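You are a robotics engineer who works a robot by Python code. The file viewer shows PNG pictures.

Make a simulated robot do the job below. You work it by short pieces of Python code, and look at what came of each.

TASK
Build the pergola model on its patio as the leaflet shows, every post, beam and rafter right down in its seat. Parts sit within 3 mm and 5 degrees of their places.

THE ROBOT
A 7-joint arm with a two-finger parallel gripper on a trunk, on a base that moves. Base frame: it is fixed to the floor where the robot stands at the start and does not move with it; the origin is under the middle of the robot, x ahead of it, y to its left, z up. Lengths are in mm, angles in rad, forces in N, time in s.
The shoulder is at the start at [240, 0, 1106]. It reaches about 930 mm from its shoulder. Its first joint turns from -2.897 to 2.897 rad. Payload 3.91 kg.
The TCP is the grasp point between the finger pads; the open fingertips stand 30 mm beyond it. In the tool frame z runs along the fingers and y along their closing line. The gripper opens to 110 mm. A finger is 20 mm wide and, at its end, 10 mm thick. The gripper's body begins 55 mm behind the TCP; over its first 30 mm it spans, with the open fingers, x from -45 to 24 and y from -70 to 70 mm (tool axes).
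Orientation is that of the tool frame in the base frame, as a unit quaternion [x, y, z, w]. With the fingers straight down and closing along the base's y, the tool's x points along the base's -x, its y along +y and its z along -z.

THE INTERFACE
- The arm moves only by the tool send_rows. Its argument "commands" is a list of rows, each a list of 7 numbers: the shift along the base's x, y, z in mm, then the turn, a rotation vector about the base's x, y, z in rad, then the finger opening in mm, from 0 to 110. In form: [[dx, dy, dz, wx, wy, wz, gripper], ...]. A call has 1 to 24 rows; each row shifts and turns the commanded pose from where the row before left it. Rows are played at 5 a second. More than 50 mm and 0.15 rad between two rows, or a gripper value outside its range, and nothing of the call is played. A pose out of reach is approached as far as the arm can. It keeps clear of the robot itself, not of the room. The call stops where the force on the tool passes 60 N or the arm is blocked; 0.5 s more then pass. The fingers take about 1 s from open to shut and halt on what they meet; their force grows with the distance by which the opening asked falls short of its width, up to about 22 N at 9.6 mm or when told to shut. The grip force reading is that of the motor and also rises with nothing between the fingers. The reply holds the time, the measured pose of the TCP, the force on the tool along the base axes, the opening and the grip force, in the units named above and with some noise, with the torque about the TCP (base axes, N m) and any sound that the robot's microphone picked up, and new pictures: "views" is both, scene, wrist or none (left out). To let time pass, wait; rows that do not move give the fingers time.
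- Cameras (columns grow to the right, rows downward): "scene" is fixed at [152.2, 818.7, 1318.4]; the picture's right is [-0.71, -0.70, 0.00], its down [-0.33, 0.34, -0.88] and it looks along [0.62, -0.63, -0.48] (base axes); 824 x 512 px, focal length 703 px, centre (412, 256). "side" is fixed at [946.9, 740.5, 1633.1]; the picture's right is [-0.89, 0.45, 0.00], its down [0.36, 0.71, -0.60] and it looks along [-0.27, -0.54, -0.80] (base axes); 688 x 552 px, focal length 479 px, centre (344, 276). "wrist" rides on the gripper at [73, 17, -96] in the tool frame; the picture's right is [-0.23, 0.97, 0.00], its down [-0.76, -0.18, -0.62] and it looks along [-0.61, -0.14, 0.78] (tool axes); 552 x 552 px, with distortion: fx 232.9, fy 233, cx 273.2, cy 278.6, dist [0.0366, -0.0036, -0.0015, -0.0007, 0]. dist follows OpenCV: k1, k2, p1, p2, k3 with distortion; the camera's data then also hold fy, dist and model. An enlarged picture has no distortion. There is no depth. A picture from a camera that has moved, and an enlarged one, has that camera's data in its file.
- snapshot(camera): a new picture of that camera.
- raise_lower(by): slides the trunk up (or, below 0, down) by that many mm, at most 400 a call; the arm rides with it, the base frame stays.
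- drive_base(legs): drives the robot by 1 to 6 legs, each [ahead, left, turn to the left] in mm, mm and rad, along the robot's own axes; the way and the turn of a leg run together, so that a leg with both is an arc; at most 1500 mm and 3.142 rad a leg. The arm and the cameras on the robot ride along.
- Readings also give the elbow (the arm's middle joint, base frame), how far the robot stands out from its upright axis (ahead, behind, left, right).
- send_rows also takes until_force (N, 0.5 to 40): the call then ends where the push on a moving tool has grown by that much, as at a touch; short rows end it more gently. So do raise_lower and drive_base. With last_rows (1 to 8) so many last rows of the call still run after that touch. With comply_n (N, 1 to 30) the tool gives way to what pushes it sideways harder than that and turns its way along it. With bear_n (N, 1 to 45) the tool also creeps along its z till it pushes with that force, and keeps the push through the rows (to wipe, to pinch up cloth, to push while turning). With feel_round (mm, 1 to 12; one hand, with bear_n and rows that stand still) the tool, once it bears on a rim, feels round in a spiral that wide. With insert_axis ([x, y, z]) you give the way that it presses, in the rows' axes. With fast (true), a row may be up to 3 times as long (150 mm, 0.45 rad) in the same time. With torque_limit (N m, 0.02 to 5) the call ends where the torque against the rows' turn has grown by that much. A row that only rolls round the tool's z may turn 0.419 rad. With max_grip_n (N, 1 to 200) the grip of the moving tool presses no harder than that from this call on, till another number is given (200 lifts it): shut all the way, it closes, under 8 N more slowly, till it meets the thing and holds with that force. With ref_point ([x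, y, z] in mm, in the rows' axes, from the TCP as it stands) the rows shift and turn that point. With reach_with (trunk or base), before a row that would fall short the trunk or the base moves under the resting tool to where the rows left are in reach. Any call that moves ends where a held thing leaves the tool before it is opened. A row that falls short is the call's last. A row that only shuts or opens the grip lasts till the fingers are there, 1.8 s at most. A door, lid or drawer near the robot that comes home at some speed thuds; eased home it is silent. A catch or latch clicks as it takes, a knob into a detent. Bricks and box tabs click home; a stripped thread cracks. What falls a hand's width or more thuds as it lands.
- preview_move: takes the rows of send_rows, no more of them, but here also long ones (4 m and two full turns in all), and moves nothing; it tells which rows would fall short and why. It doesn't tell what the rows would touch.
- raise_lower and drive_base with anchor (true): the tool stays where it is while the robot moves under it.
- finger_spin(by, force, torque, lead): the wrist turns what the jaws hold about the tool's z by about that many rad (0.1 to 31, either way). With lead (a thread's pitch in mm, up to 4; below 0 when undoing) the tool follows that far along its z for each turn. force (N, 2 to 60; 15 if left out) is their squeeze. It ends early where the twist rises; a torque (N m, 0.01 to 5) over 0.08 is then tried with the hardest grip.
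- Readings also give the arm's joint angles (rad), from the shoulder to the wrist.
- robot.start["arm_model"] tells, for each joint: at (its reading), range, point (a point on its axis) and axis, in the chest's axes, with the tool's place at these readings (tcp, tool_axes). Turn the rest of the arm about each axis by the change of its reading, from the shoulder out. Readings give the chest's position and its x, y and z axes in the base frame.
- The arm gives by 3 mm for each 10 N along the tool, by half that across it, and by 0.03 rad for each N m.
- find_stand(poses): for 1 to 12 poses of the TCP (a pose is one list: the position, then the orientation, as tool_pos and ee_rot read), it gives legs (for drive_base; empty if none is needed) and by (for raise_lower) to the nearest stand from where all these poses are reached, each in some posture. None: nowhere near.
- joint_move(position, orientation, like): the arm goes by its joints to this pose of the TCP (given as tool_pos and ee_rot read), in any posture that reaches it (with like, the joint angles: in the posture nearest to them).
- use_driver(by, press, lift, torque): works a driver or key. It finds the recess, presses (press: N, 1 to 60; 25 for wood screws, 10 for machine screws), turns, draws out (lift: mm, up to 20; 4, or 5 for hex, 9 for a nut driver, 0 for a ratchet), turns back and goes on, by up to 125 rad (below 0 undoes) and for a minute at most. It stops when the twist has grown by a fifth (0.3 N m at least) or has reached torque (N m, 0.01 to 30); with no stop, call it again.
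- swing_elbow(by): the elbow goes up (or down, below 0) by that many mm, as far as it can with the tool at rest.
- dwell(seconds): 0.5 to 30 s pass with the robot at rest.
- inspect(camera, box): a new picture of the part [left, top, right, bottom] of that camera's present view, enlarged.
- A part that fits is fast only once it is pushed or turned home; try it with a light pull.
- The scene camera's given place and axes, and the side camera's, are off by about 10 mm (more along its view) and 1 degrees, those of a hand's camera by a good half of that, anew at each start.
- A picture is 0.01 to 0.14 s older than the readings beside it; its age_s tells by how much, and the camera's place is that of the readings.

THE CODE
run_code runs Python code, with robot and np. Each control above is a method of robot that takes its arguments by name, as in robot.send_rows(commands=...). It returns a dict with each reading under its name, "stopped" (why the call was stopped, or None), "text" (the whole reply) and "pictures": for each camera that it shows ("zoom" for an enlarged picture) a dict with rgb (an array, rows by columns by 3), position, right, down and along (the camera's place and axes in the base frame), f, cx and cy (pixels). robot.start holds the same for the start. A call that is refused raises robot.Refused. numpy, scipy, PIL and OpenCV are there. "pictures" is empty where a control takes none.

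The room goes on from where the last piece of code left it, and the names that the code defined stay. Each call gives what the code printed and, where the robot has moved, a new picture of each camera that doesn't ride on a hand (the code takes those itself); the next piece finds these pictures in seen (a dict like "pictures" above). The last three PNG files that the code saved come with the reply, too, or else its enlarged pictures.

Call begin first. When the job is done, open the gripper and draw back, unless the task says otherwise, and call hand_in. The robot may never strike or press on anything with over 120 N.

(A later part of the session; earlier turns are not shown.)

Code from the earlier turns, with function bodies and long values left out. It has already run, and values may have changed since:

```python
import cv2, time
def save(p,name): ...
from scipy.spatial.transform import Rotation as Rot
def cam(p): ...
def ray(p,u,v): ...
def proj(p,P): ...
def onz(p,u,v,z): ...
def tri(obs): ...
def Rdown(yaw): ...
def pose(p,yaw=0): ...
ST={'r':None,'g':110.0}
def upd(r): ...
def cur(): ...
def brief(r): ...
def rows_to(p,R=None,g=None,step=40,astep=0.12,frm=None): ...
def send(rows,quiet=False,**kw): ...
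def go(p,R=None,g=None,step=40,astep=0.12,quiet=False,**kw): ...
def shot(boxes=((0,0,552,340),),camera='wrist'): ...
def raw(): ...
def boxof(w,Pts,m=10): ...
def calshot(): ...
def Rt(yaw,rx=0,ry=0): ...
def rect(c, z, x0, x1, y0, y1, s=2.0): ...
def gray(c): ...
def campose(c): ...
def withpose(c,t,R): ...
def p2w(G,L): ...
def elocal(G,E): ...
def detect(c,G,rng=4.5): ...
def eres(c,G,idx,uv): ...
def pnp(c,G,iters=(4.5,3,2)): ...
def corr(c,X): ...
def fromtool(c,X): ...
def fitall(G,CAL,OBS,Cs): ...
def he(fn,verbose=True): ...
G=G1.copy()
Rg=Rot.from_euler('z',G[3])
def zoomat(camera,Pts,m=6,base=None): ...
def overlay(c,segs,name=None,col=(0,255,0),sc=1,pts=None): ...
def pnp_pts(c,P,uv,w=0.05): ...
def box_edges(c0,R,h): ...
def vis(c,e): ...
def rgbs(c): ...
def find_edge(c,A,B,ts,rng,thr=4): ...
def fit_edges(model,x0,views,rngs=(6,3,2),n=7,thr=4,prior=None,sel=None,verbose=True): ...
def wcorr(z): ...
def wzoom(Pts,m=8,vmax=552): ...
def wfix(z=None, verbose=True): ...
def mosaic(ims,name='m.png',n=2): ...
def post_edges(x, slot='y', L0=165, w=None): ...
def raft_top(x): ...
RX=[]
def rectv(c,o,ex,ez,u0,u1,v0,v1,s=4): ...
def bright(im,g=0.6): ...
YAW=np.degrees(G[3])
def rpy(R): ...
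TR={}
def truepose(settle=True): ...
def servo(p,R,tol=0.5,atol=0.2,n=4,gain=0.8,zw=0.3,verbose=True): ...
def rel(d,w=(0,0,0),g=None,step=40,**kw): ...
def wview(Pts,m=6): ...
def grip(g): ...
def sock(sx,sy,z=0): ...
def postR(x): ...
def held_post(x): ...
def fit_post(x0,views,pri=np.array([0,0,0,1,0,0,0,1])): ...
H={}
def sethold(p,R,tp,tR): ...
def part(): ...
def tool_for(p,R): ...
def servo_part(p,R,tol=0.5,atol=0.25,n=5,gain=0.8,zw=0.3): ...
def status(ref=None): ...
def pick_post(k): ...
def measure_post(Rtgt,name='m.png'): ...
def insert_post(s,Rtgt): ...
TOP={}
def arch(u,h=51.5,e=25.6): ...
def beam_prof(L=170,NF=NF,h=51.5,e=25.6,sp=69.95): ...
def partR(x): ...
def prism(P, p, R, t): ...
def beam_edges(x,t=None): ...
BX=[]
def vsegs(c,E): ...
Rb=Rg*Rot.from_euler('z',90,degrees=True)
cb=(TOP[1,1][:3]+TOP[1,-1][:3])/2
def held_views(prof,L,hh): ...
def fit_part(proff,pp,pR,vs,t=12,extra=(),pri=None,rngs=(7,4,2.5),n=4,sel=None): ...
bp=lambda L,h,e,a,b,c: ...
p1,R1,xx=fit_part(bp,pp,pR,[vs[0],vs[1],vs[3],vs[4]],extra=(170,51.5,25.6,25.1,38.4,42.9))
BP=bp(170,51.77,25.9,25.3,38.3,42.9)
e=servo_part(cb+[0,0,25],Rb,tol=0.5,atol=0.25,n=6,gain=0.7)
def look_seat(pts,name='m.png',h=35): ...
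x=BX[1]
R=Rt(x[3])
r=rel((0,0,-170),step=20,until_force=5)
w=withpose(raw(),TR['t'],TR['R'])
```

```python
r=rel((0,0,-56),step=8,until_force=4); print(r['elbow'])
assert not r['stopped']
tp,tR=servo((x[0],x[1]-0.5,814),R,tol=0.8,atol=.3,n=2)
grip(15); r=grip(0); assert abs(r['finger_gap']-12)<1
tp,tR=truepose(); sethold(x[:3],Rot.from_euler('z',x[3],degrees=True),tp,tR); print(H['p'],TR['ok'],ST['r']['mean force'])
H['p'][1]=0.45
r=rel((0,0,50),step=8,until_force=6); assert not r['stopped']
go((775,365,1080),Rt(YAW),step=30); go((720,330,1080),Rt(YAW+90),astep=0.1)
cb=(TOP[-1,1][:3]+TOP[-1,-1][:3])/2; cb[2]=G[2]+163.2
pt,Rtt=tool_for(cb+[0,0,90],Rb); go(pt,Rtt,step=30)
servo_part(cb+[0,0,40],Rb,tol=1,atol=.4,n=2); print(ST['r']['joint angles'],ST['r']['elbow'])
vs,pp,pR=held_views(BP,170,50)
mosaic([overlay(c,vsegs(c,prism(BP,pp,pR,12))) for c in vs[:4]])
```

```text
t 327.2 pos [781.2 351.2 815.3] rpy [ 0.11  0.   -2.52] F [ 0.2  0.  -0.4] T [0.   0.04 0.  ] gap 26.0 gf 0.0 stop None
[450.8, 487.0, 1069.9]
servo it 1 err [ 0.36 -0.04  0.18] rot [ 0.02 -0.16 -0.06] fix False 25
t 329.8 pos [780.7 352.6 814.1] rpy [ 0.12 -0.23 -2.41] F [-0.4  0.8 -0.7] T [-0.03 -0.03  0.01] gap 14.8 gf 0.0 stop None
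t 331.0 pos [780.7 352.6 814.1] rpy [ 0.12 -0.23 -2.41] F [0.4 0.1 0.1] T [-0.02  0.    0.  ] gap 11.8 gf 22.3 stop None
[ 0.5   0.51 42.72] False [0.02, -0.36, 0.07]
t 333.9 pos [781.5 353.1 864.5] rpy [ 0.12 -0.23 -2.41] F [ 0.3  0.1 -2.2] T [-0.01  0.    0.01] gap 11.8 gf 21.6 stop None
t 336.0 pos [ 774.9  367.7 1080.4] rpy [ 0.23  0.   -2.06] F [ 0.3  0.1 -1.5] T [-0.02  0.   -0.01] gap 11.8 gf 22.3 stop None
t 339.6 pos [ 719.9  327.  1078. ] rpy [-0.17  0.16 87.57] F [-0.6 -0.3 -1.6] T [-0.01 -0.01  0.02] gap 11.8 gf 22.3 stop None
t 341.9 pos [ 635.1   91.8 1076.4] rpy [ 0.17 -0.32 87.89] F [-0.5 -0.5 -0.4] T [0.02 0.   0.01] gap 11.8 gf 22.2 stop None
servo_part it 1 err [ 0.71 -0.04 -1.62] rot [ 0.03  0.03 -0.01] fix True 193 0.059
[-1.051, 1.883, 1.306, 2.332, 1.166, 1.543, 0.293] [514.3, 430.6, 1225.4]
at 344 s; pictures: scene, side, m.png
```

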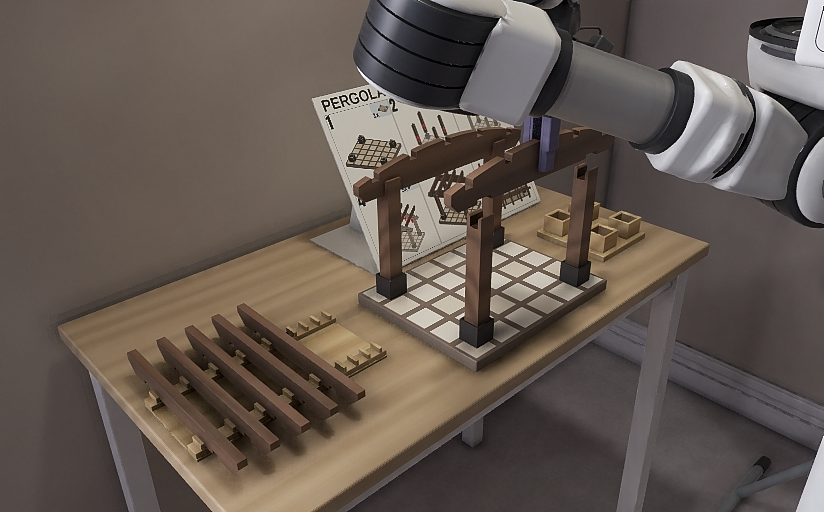

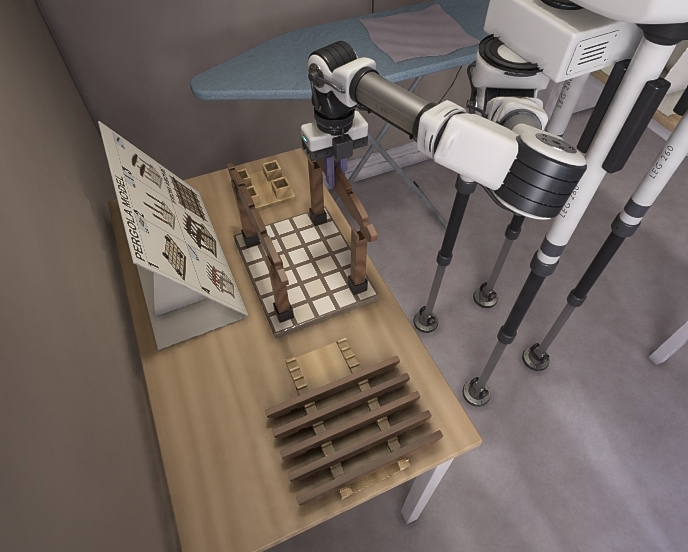

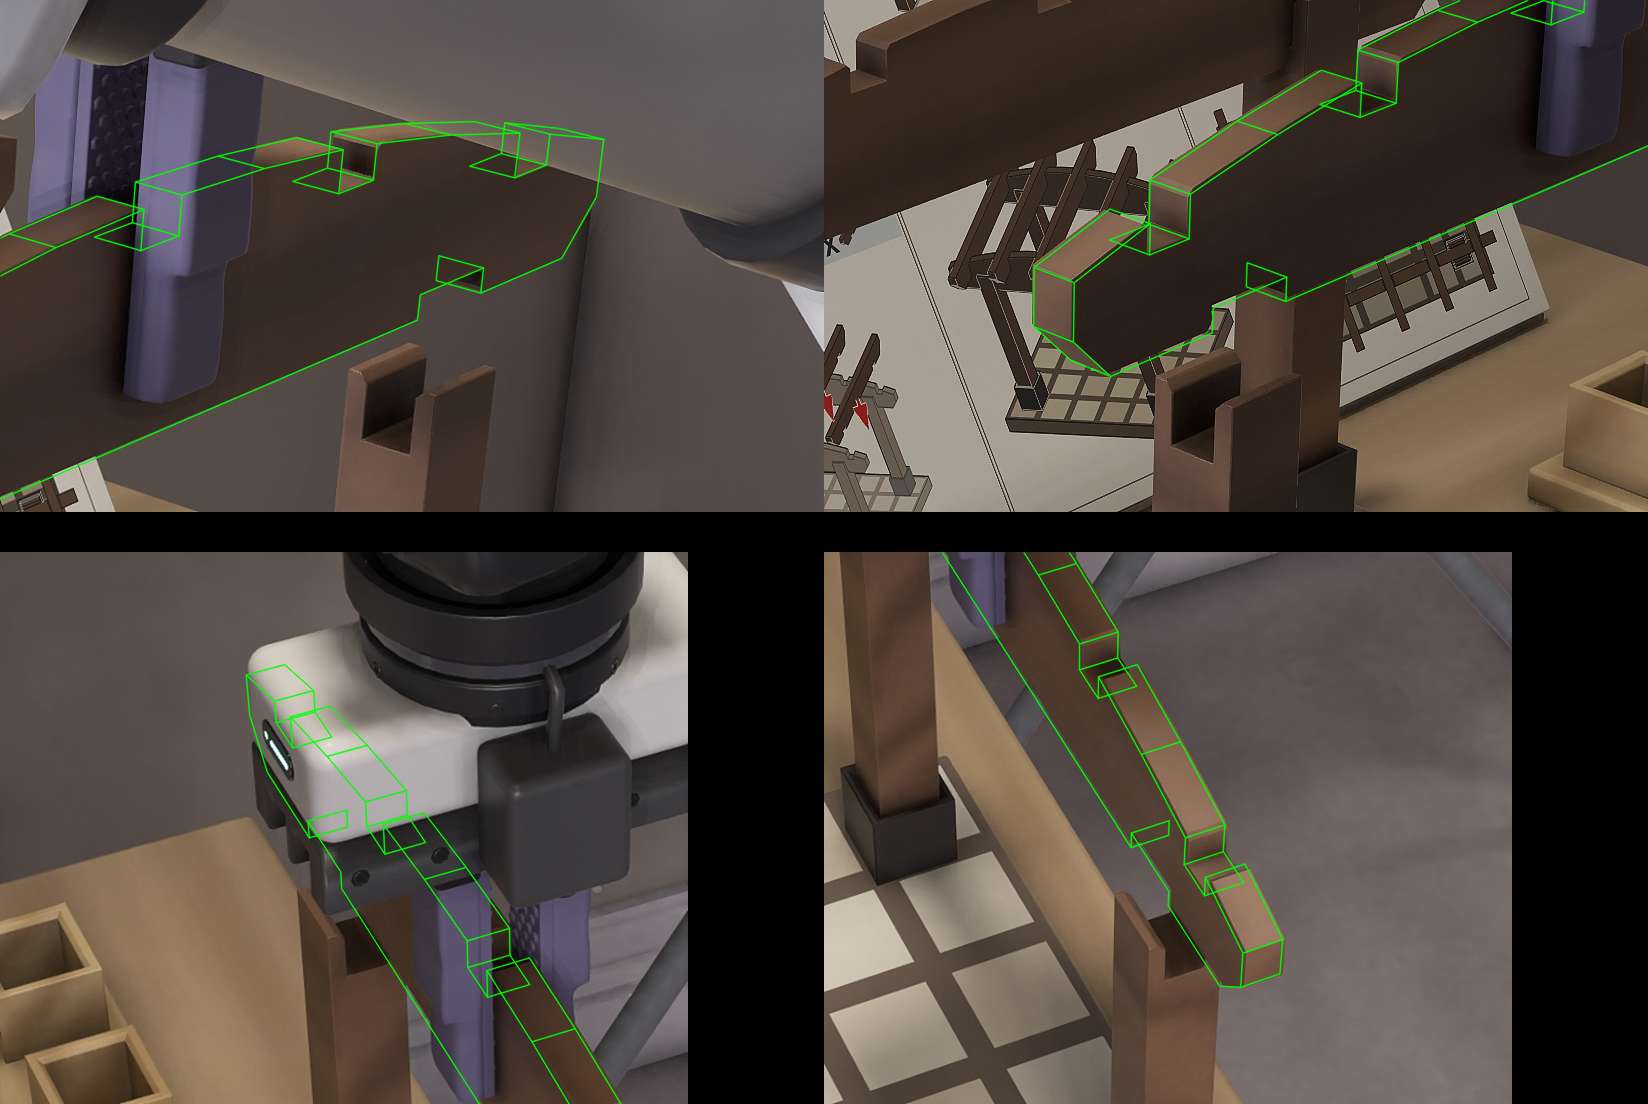

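```python
p1,R1,xx=fit_part(lambda:BP,pp,pR,[vs[0],vs[1],vs[3],vs[4]],rngs=(5,3,2.5))
assert np.abs(xx).max()<2
sethold(p1,R1,TR['tp'],TR['tR'])
e=servo_part(cb+[0,0,25],Rb,tol=0.5,atol=0.25,n=6,gain=0.7)
assert np.linalg.norm(e[:2])<1.2
r=rel((0,0,-14),step=2,until_force=4); status(cb)
if not r['stopped'] and np.linalg.norm((part()[0]-cb)[:2])<1.3:
    r=rel((0,0,-18),step=1,until_force=7); status(cb)
_=look_seat([sock(-1,1,165),sock(-1,-1,165)])
```

```text
fit [ 0.89  0.47  0.7   0.15 -0.13 -0.04] n 202 med 0.37
servo_part it 6 err [-0.08 -0.41  0.5 ] rot [-0.2   0.48 -0.08] fix True 189 0.035
t 351.9 pos [636.8  90.3 996.2] rpy [ 0.4   0.09 87.73] F [ 0.2 -0.1 -1. ] T [ 0.03  0.01 -0.01] gap 11.8 gf 21.6 stop None
part [ 0.32 -0.38 11.5 ] rot [ 0.5   0.2  89.94] F [-0.26 -0.3  -0.95] T [ 0.    0.02 -0.02] gap 11.8 fix True 194
t 356.0 pos [635.2  89.9 985.6] rpy [-0.24 -0.09 87.73] F [0.2 0.8 1.3] T [ 0.01  0.04 -0.03] gap 11.8 gf 22.0 stop stopped in row 16: the force on the tool changed by as much as was asked; the commanded pose now lies on the row's line, as far along as the tool got
part [-0.31 -0.22  0.22] rot [ 0.02  0.02 89.94] F [ 0.21 -0.54  0.05] T [0.01 0.05 0.  ] gap 11.8 fix True 193
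at 357 s; pictures: scene, side, m.png
```

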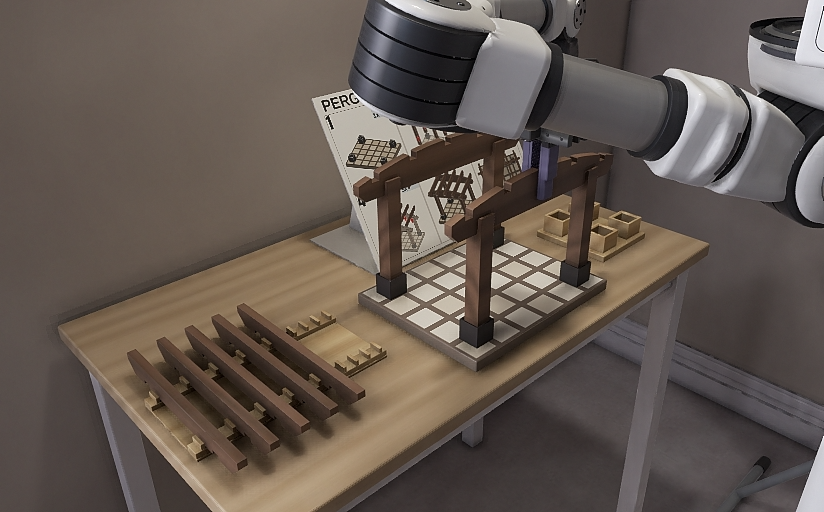

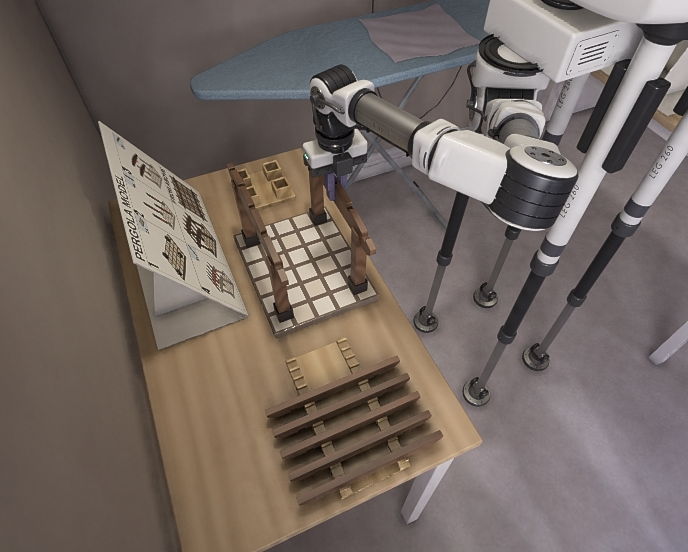

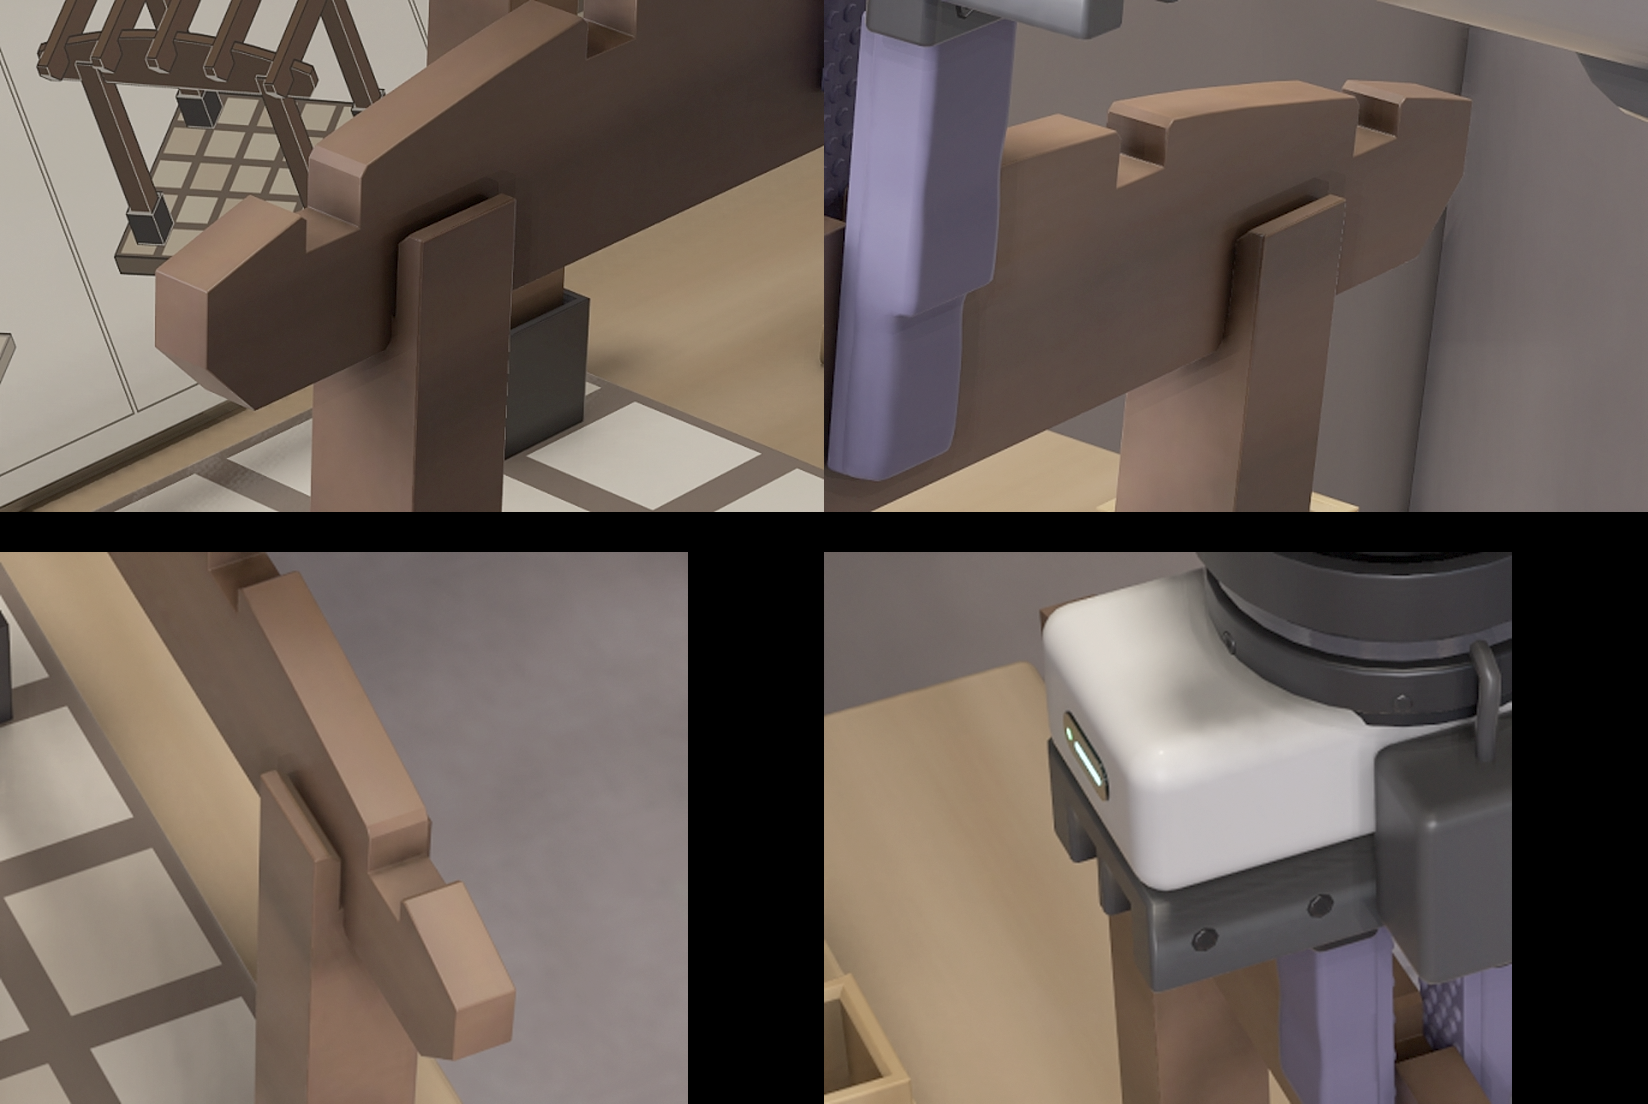

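```python
grip(30); r=rel((0,0,95),step=15,until_force=5)
assert not r['stopped']
go((720,-60,1120),Rt(90),g=60); truepose()
def beam_views(c):
    vs=[zoomat(cn,[c+Rb.apply([a*u,0,z]) for u in(-5,175) for z in(-5,55)],4) for cn in('scene','side') for a in(-1,1)]
    return vs
BEAM={}; ims=[]
for sx in(1,-1):
    c=p2w(G,[85.2*sx,0,163.2])[0]; vs=beam_views(c)
    vs.append(wview([c+Rb.apply([u,b,z]) for u in(-172,0) for b in(-8,8) for z in(0,55)]))
    p1,R1,xx=fit_part(lambda:BP,c,Rb,vs,rngs=(5,3,2.5)); BEAM[sx]=(p1,R1)
    print(sx,Rg.inv().apply(p1-G[:3]))
    ims+=[cv2.resize(overlay(c_,vsegs(c_,prism(BP,p1,R1,12))),None,fx=.7,fy=.7,interpolation=cv2.INTER_AREA) for c_ in (vs[0],vs[1],vs[4])]
mosaic(ims,n=3)
for i,x in enumerate(RX):
    for yw in(0,180):
        rows=[[*(np.array([x[0],x[1],1070])-cur()[0]),*(Rt(yw-2.4)*cur()[1].inv()).as_rotvec(),60],[0,0,-265,0,0,0,60]]
        print(i,yw,robot.preview_move(commands=[list(map(float,r_)) for r_ in rows])['text'])
```

```text
t 357.8 pos [635.2  89.9 985.6] rpy [-0.16 -0.   87.73] F [ 0.8  0.3 -1.4] T [-0.01  0.    0.  ] gap 29.8 gf 0.0 stop None
t 361.9 pos [ 636.3   90.1 1078.9] rpy [-0.24 -0.09 87.73] F [-0.6  0.3  0.4] T [-0.03  0.02 -0.02] gap 29.8 gf 0.0 stop None
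t 363.3 pos [ 720.8  -61.  1120.3] rpy [ 0.4   0.08 89.92] F [ 0.   0.  -0.6] T [ 0.03  0.01 -0.01] gap 60.2 gf 0.1 stop None
fit [-0.26 -0.09  0.19  0.08  0.05  0.16] n 362 med 0.36
1 [ 85.29  -0.26 163.39]
fit [-0.49  0.37  0.23  0.12  0.05 -0.07] n 388 med 0.42
-1 [-85.57  -0.49 163.43]
0 0 every row is in reach
0 180 every row is in reach
1 0 every row is in reach
1 180 every row is in reach
2 0 would fall short: row 1, 2 (row 1: joint 7 at its end (1 is at the shoulder); short by 6.0 mm and 0.017 rad; another posture of the arm reaches the last pose; with reach_with the robot looks for a place from which the rows are in reach)
2 180 every row is in reach
3 0 would fall short: row 1, 2 (row 1: joint 6, 7 at its end (1 is at the shoulder); short by 24.0 mm and 0.087 rad; another posture of the arm reaches the last pose; with reach_with the robot looks for a place from which the rows are in reach)
3 180 every row is in reach
4 0 would fall short: row 1, 2 (row 1: joint 7 at its end (1 is at the shoulder); short by 47.0 mm and 0.14 rad; another posture of the arm reaches the last pose; with reach_with the robot looks for a place from which the rows are in reach)
4 180 every row is in reach
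at 364 s; pictures: scene, side, m.png
```

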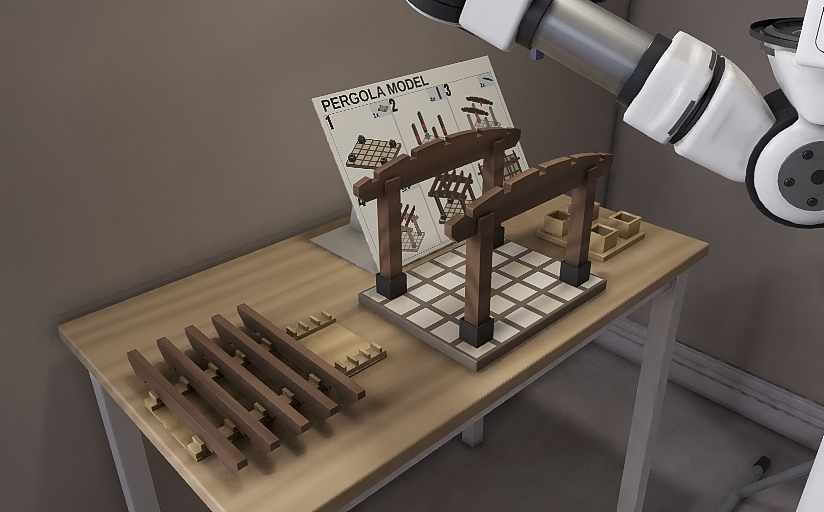

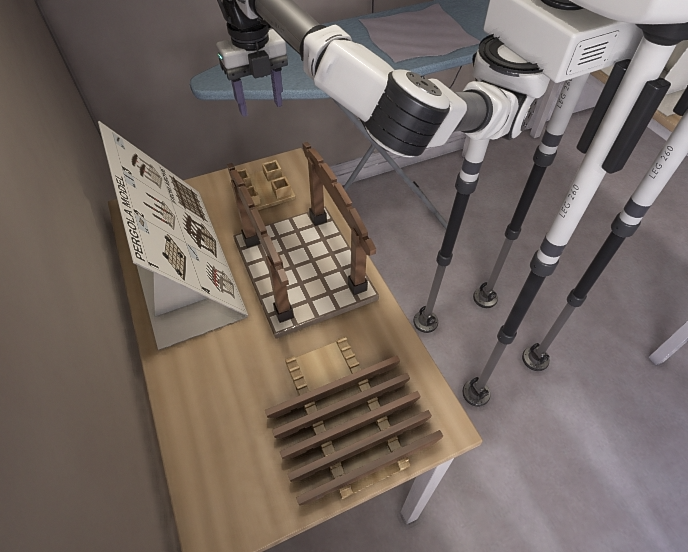

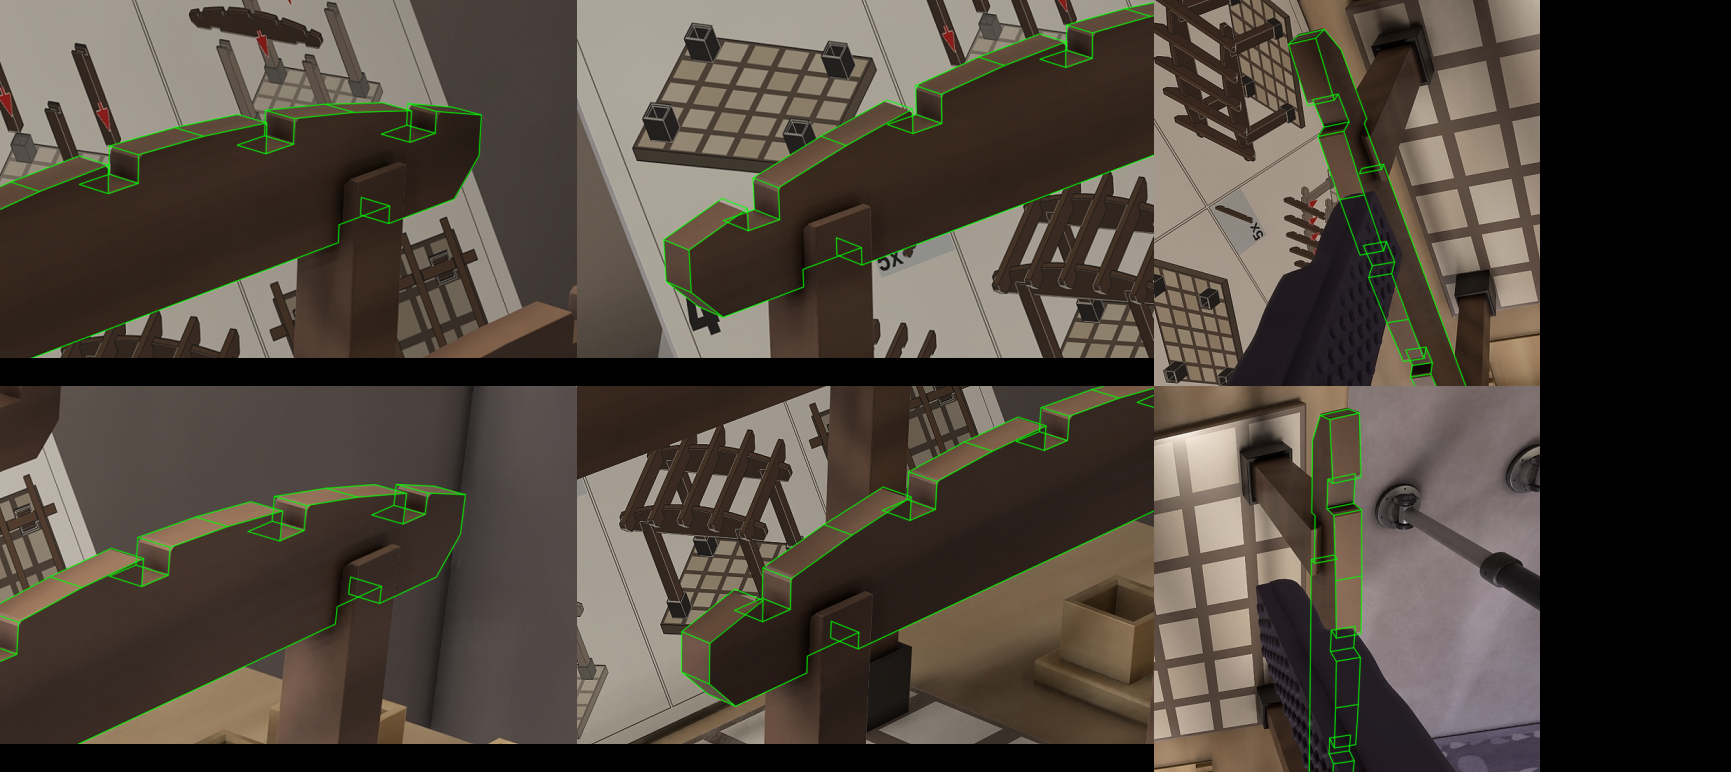

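```python
SP=70.15
RP=np.array([(-135.5,26),(-135.5,15.5),(-120,0),(-91.9,0),(-91.9,6),(-78.6,6),(-78.6,0),(78.6,0),(78.6,6),(91.9,6),(91.9,0),(120,0),(135.5,15.5),(135.5,26)],float)
def seat(i):
    u=(i-2)*SP; f=[25.3,38.3,42.9,38.3,25.3][i]
    a=BEAM[1][0]+BEAM[1][1].apply([u,0,f-6]); b=BEAM[-1][0]+BEAM[-1][1].apply([u,0,f-6])
    return (a+b)/2,Rot.from_euler('z',np.arctan2(a[1]-b[1],a[0]-b[0]))
for i in range(5): print(Rg.inv().apply(seat(i)[0]-G[:3]),seat(i)[1].as_euler('xyz',degrees=True))
def hover_rafter(j):
    x=RX[j]; R=Rt(180+x[3])
    go((x[0],x[1]+0.45,1080),R,g=26,quiet=True); servo((x[0],x[1]+0.45,1040),R,tol=1.5,atol=.5,n=1)
    r=rel((0,0,-130),step=30); 
    r=rel((0,0,-55),step=10,until_force=5); print(r['joint angles'],r['elbow'])
    assert not r['stopped']
    servo((x[0],x[1]+0.45,852),R,tol=0.8,atol=.3,n=2)
    w=withpose(raw(),TR['t'],TR['R']); overlay(w,[e for xx in RX[j:] for e in raft_top(xx)],'w.png',sc=1.6)
go((760,250,1100),Rt(150))
hover_rafter(0)
```

```text
[   0.01 -140.66  182.84] [ 0.    0.   -2.18]
[ -0.03 -70.5  195.77] [ 0.    0.   -2.18]
[ -0.08  -0.34 200.31] [ 0.    0.   -2.18]
[ -0.14  69.8  195.65] [ 0.    0.   -2.18]
[ -0.22 139.94 182.58] [ 0.    0.   -2.18]
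t 366.1 pos [ 759.8  250.5 1100.5] rpy [ -0.22  -0.06 149.98] F [-0.3 -0.4  0.7] T [-0.01 -0.06  0.  ] gap 60.2 gf 0.0 stop None
servo it 1 err [ 0.72 -0.75 -0.82] rot [-0.15  0.02 -0.08] fix True 157
t 370.6 pos [787.9 391.2 910.2] rpy [  0.11   0.   177.48] F [-0.5 -0.6  0.8] T [-0.01 -0.01  0.01] gap 25.8 gf 0.1 stop None
t 373.2 pos [789.8 392.5 854.6] rpy [  0.11   0.   177.48] F [-0.4  0.6 -0.2] T [-0.01 -0.02 -0.01] gap 25.8 gf 0.0 stop None
[-1.302, 1.623, 1.735, 1.686, 1.532, 1.401, -0.332] [445.3, 492.1, 1120.3]
servo it 1 err [-0.39 -0.35 -0.38] rot [-0.12 -0.01 -0.08] fix False 20
at 375 s; pictures: scene, side, w.png
```

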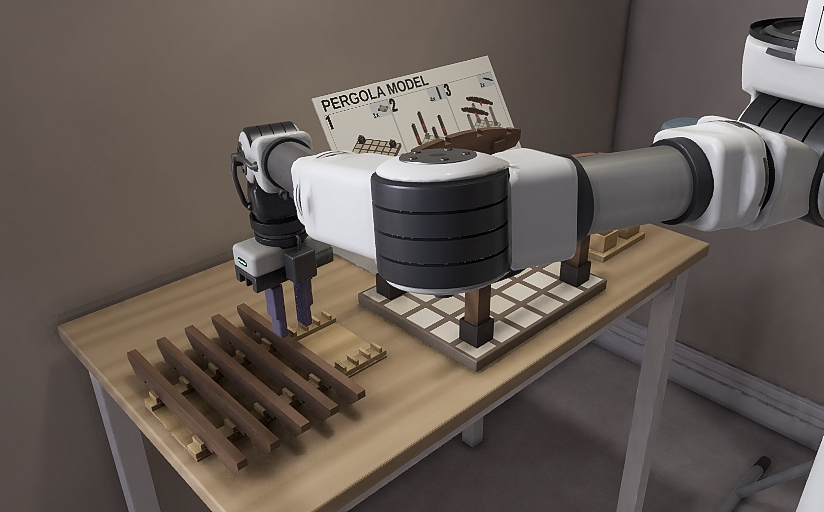

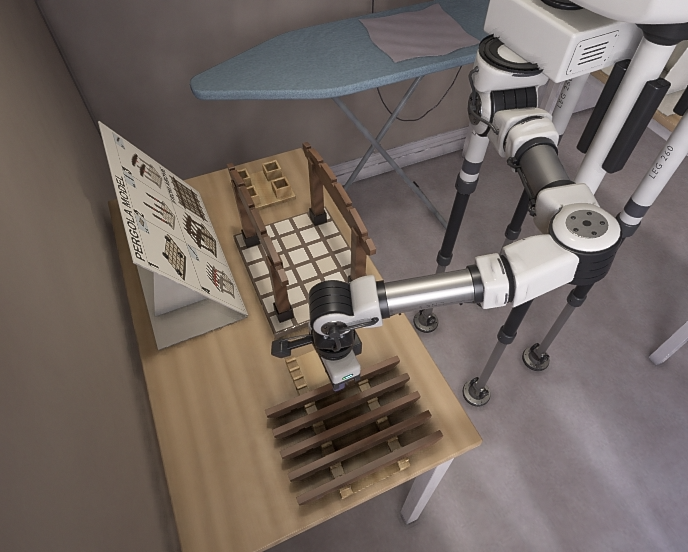

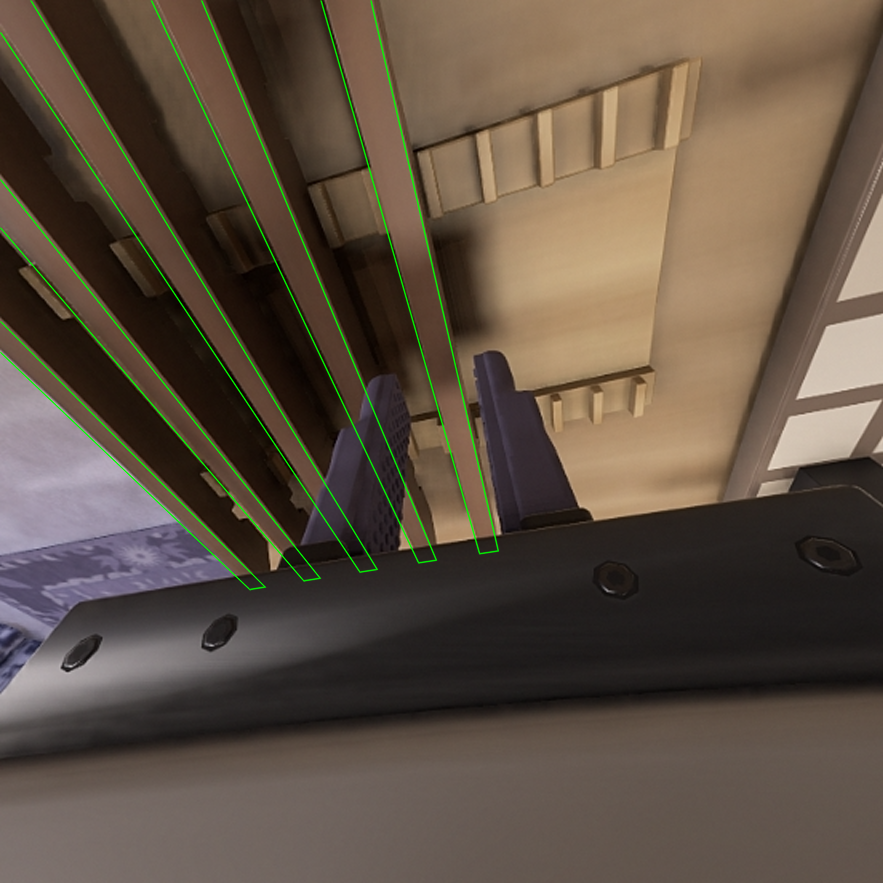

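```python
def take_rafter(j):
    x=RX[j]; R=Rt(180+x[3])
    r=rel((0,0,805.5-TR['tp'][2]),step=8,until_force=4); assert not r['stopped']
    servo((x[0],x[1]+0.45,805.5),R,tol=0.9,atol=.35,n=2)
    grip(15); r=grip(0); assert abs(r['finger_gap']-12)<1
    tp,tR=truepose(); sethold([x[0],x[1],x[2]-26],Rot.from_euler('z',x[3],degrees=True),tp,tR); print(H['p'],TR['ok'],ST['r']['mean force'])
    H['p'][1]=0.45
    r=rel((0,0,45),step=8,until_force=6); assert not r['stopped']
    go((x[0]-10,x[1]+5,1085),R,step=30,quiet=True)
def bring_rafter(i):
    c,Rs=seat(i); pt,Rtt=tool_for(c,Rs)
    go((pt[0],pt[1],1085),Rtt,step=30)
    servo_part(c+[0,0,36],Rs,tol=1,atol=.4,n=2); print(ST['r']['joint angles'],ST['r']['elbow'])
    truepose(); pp,pR=part()
    vs=[zoomat(cn,[pp+pR.apply([a*u,0,z]) for u in(30,140) for z in(-25,30)],4) for cn in('scene','side') for a in(-1,1)]
    vs.append(wview([pp+pR.apply([u,b,z]) for u in(10,95) for b in(-15,15) for z in(0,26)]))
    return vs,pp,pR
take_rafter(0); vs,pp,pR=bring_rafter(0)
def show(vs,prof,p,R,name='m.png'):
    mosaic([cv2.resize(overlay(c_,vsegs(c_,prism(prof,p,R,12))),None,fx=.75,fy=.75,interpolation=cv2.INTER_AREA) for c_ in vs],name,n=3)
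show(vs,RP,pp,pR)
```

```text
t 376.9 pos [787.3 395.  805.4] rpy [  0.23   0.01 177.48] F [-0.3 -0.1 -1.1] T [-0.01  0.01  0.03] gap 25.8 gf 0.0 stop None
servo it 2 err [ 0.54 -1.34  0.64] rot [0.17 0.5  0.07] fix False 0
t 380.7 pos [787.8 391.8 805.9] rpy [ -0.1   -0.58 177.59] F [0.3 0.6 0.1] T [-0.01  0.    0.  ] gap 14.9 gf 0.1 stop None
t 381.7 pos [787.8 391.8 805.9] rpy [ -0.1   -0.58 177.59] F [1.  1.3 0.9] T [ 0.    0.02 -0.02] gap 11.0 gf 22.1 stop None
Traceback (most recent call last):
  File "code47", line 19, in <module>
    take_rafter(0); vs,pp,pR=bring_rafter(0)
    ~~~~~~~~~~~^^^
  File "code47", line 6, in take_rafter
    grip(15); r=grip(0); assert abs(r['finger_gap']-12)<1
                                ^^^^^^^^^^^^^^^^^^^^^^^^^
AssertionError
at 382 s; pictures: scene, side, 914_zoom.png, 919_zoom.png, 924_zoom.png
```

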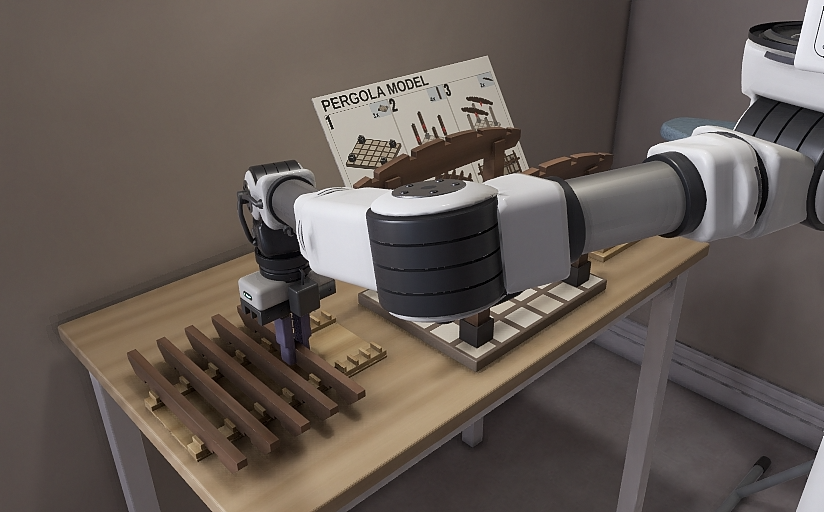

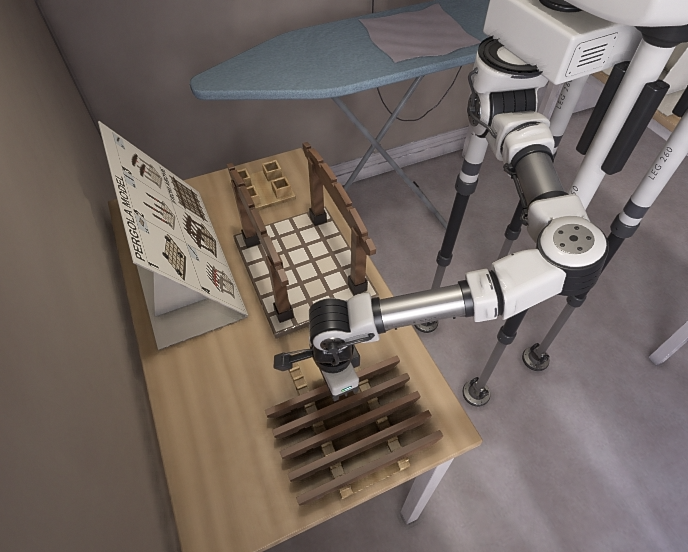

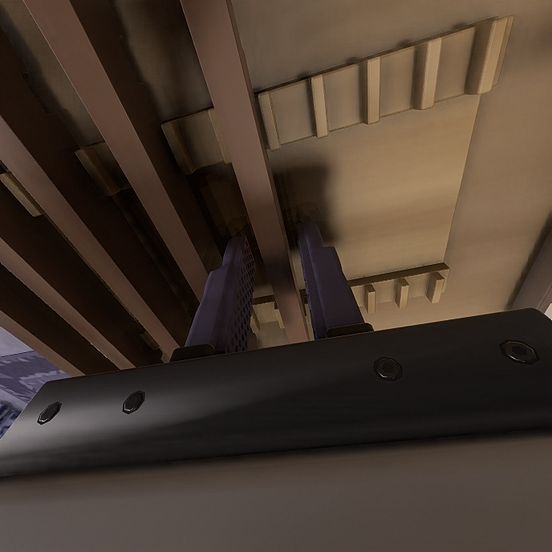

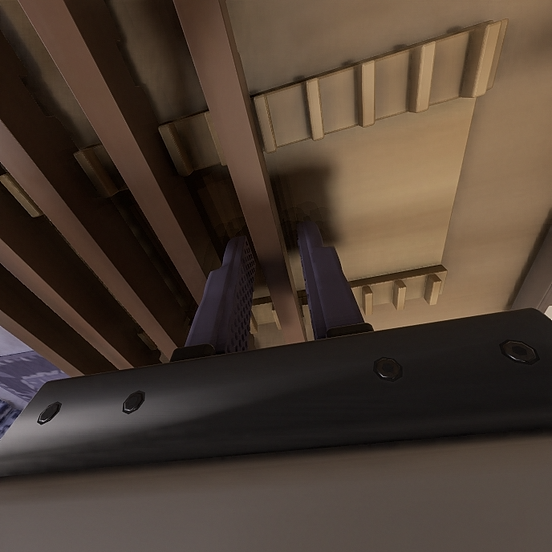

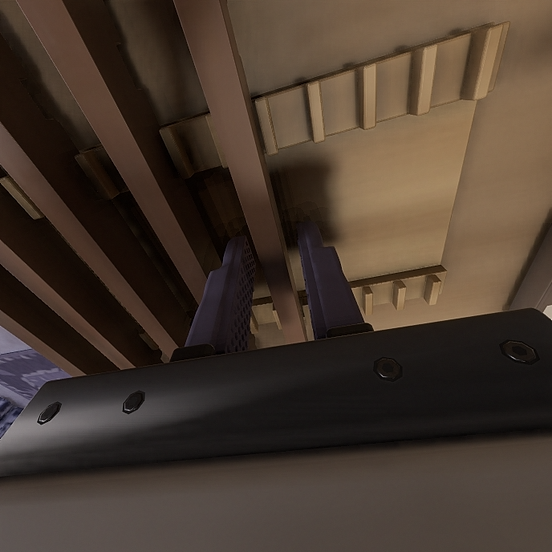

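```python
def lift_rafter(j):
    x=RX[j]; R=Rt(180+x[3])
    tp,tR=truepose(); sethold([x[0],x[1],x[2]-26],Rot.from_euler('z',x[3],degrees=True),tp,tR); print(H['p'],TR['ok'],ST['r']['mean force'])
    H['p'][1]=0.45
    r=rel((0,0,45),step=8,until_force=6); assert not r['stopped'] and 10<r['finger_gap']<13
    go((x[0]-10,x[1]+5,1085),R,step=30,quiet=True)
def take_rafter(j):
    x=RX[j]; R=Rt(180+x[3])
    r=rel((0,0,805.5-TR['tp'][2]),step=8,until_force=4); assert not r['stopped']
    servo((x[0],x[1]+0.45,805.5),R,tol=1.2,atol=.4,n=2,gain=0.6)
    grip(15); r=grip(0); assert 10<r['finger_gap']<13
    lift_rafter(j)
lift_rafter(0); vs,pp,pR=bring_rafter(0)
def show(vs,prof,p,R,name='m.png'):
    mosaic([cv2.resize(overlay(c_,vsegs(c_,prism(prof,p,R,12))),None,fx=.75,fy=.75,interpolation=cv2.INTER_AREA) for c_ in vs],name,n=3)
show(vs,RP,pp,pR)
```

```text
[-0.31 -0.78 34.93] False [-0.07, 0.15, -0.39]
t 384.4 pos [788.6 390.9 850.4] rpy [  0.01  -0.34 177.59] F [ 0.1  0.8 -0.9] T [ 0.02  0.   -0.01] gap 11.0 gf 21.3 stop None
t 390.1 pos [ 715.8  -52.9 1084.5] rpy [ -0.57  -0.24 178.05] F [-0.2  1.1  0.1] T [-0.01 -0.03 -0.02] gap 11.0 gf 21.9 stop None
servo_part it 2 err [-0.15 -1.    0.22] rot [-0.02  0.1   0.15] fix True 224 0.027
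[-0.531, 1.89, 1.44, 1.916, 1.218, 1.585, -1.375] [624.9, 294.6, 1224.5]
at 393 s; pictures: scene, side, m.png
```

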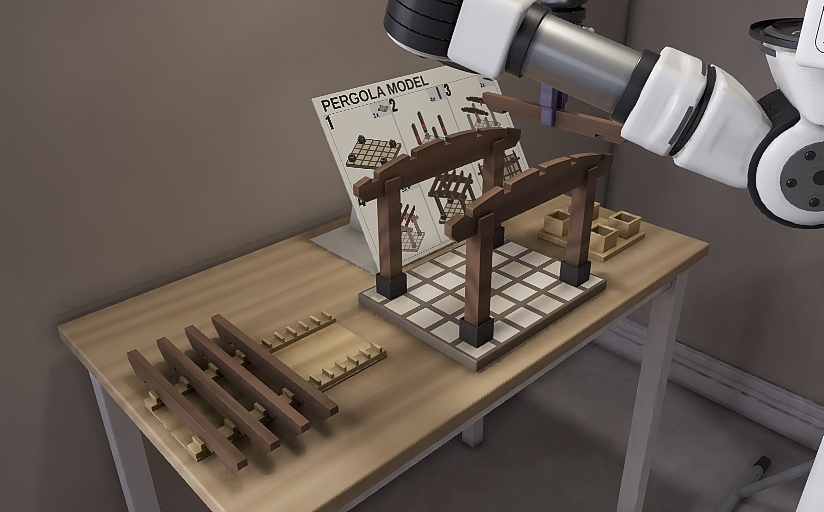

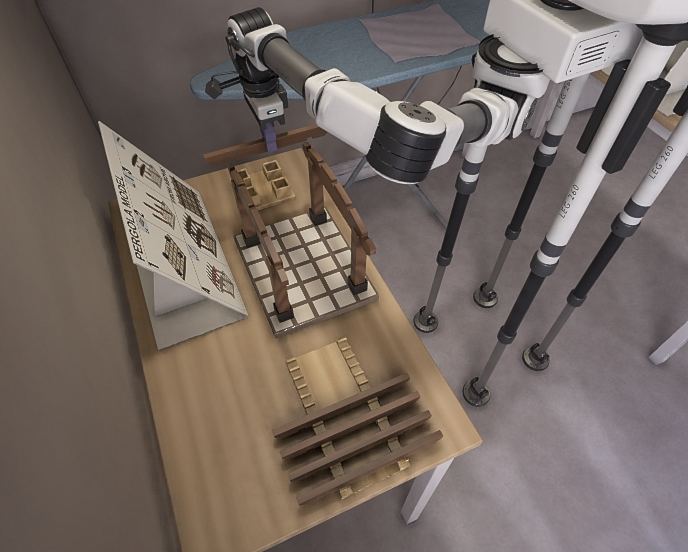

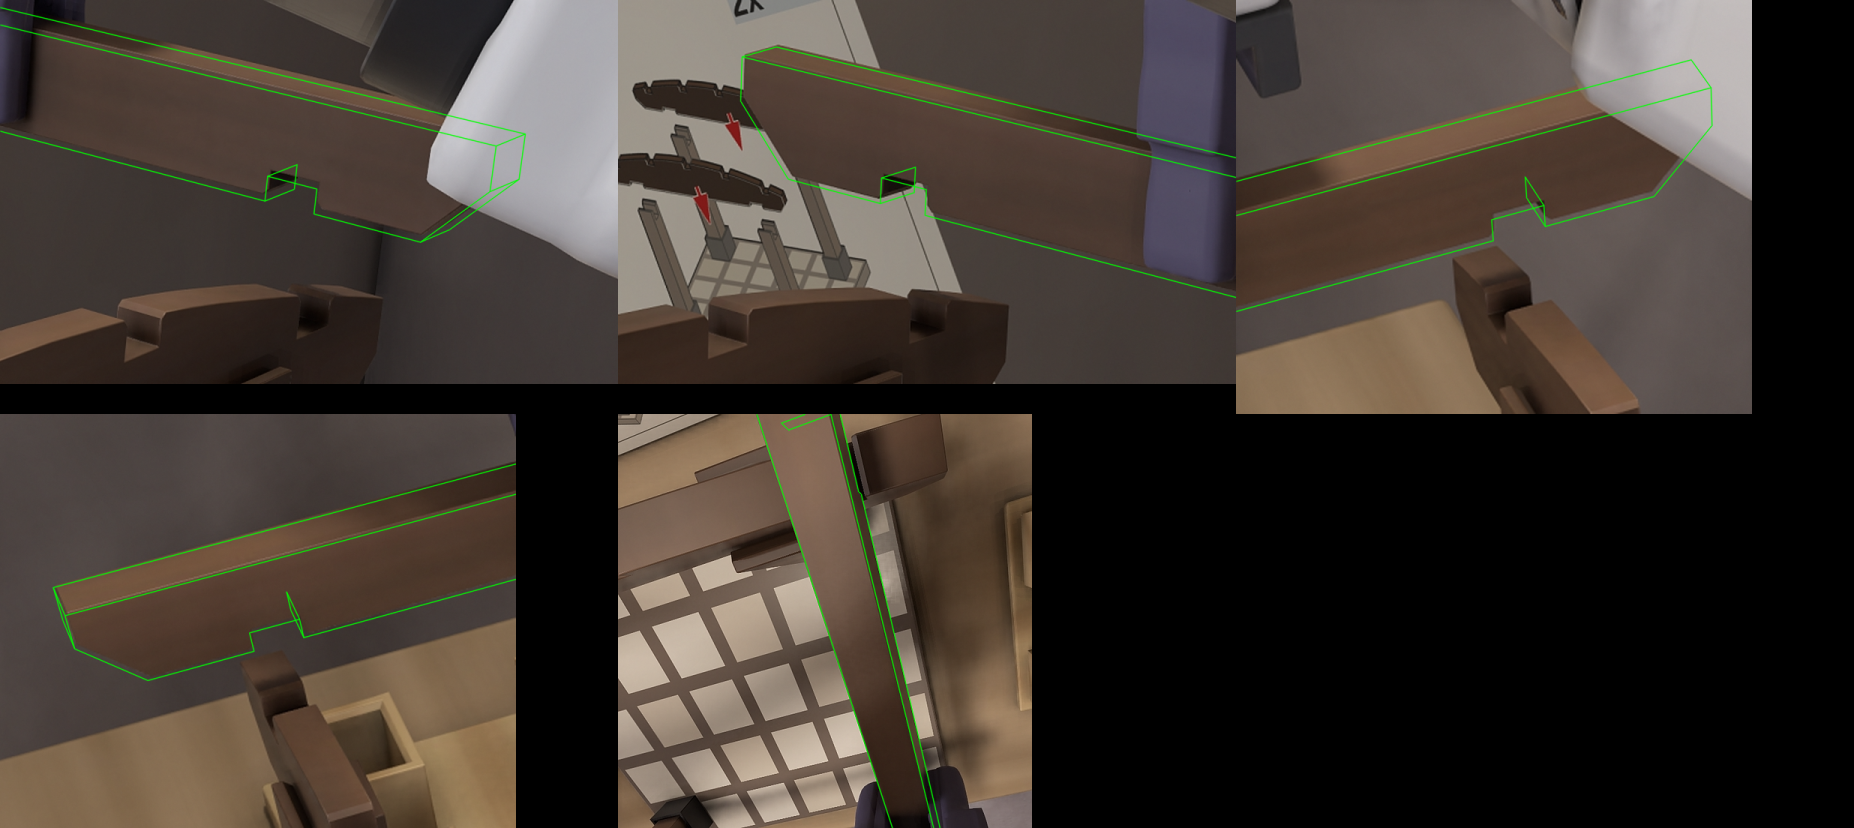

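```python
def rp(L=135.5,h=26,c=85.25,w=6.65):
    return np.array([(-L,h),(-L,15.5),(-L+15.5,0),(-c-w,0),(-c-w,3),(-c-w,6),(-c+w,6),(-c+w,0),(-45,0),(0,0),(45,0),(c-w,0),(c-w,6),(c+w,6),(c+w,0),(L-15.5,0),(L,15.5),(L,h),(90,h),(45,h),(0,h),(-45,h),(-90,h)],float)
p1,R1,xx=fit_part(rp,pp,pR,vs,extra=(135.5,26,85.25,6.65),rngs=(9,5,3),n=5)
RP=rp(*xx[6:])
p1,R1,xx=fit_part(lambda:RP,p1,R1,vs,rngs=(3,2),n=5)
print(TR['tR'].inv().apply(p1-TR['tp']),np.degrees((TR['tR'].inv()*R1*Rot.from_euler('x',180,degrees=True)).as_rotvec()))
show(vs,RP,p1,R1)
```

```text
fit [ -0.36   0.11   1.55  -0.9    0.26  -0.14 134.81  25.63  85.46   6.89] n 196 med 0.33
fit [ 0.01  0.   -0.01  0.09 -0.    0.  ] n 186 med 0.36
[-0.67  0.34 33.39] [-0.96  0.24  0.22]
at 393 s; pictures: m.png
```

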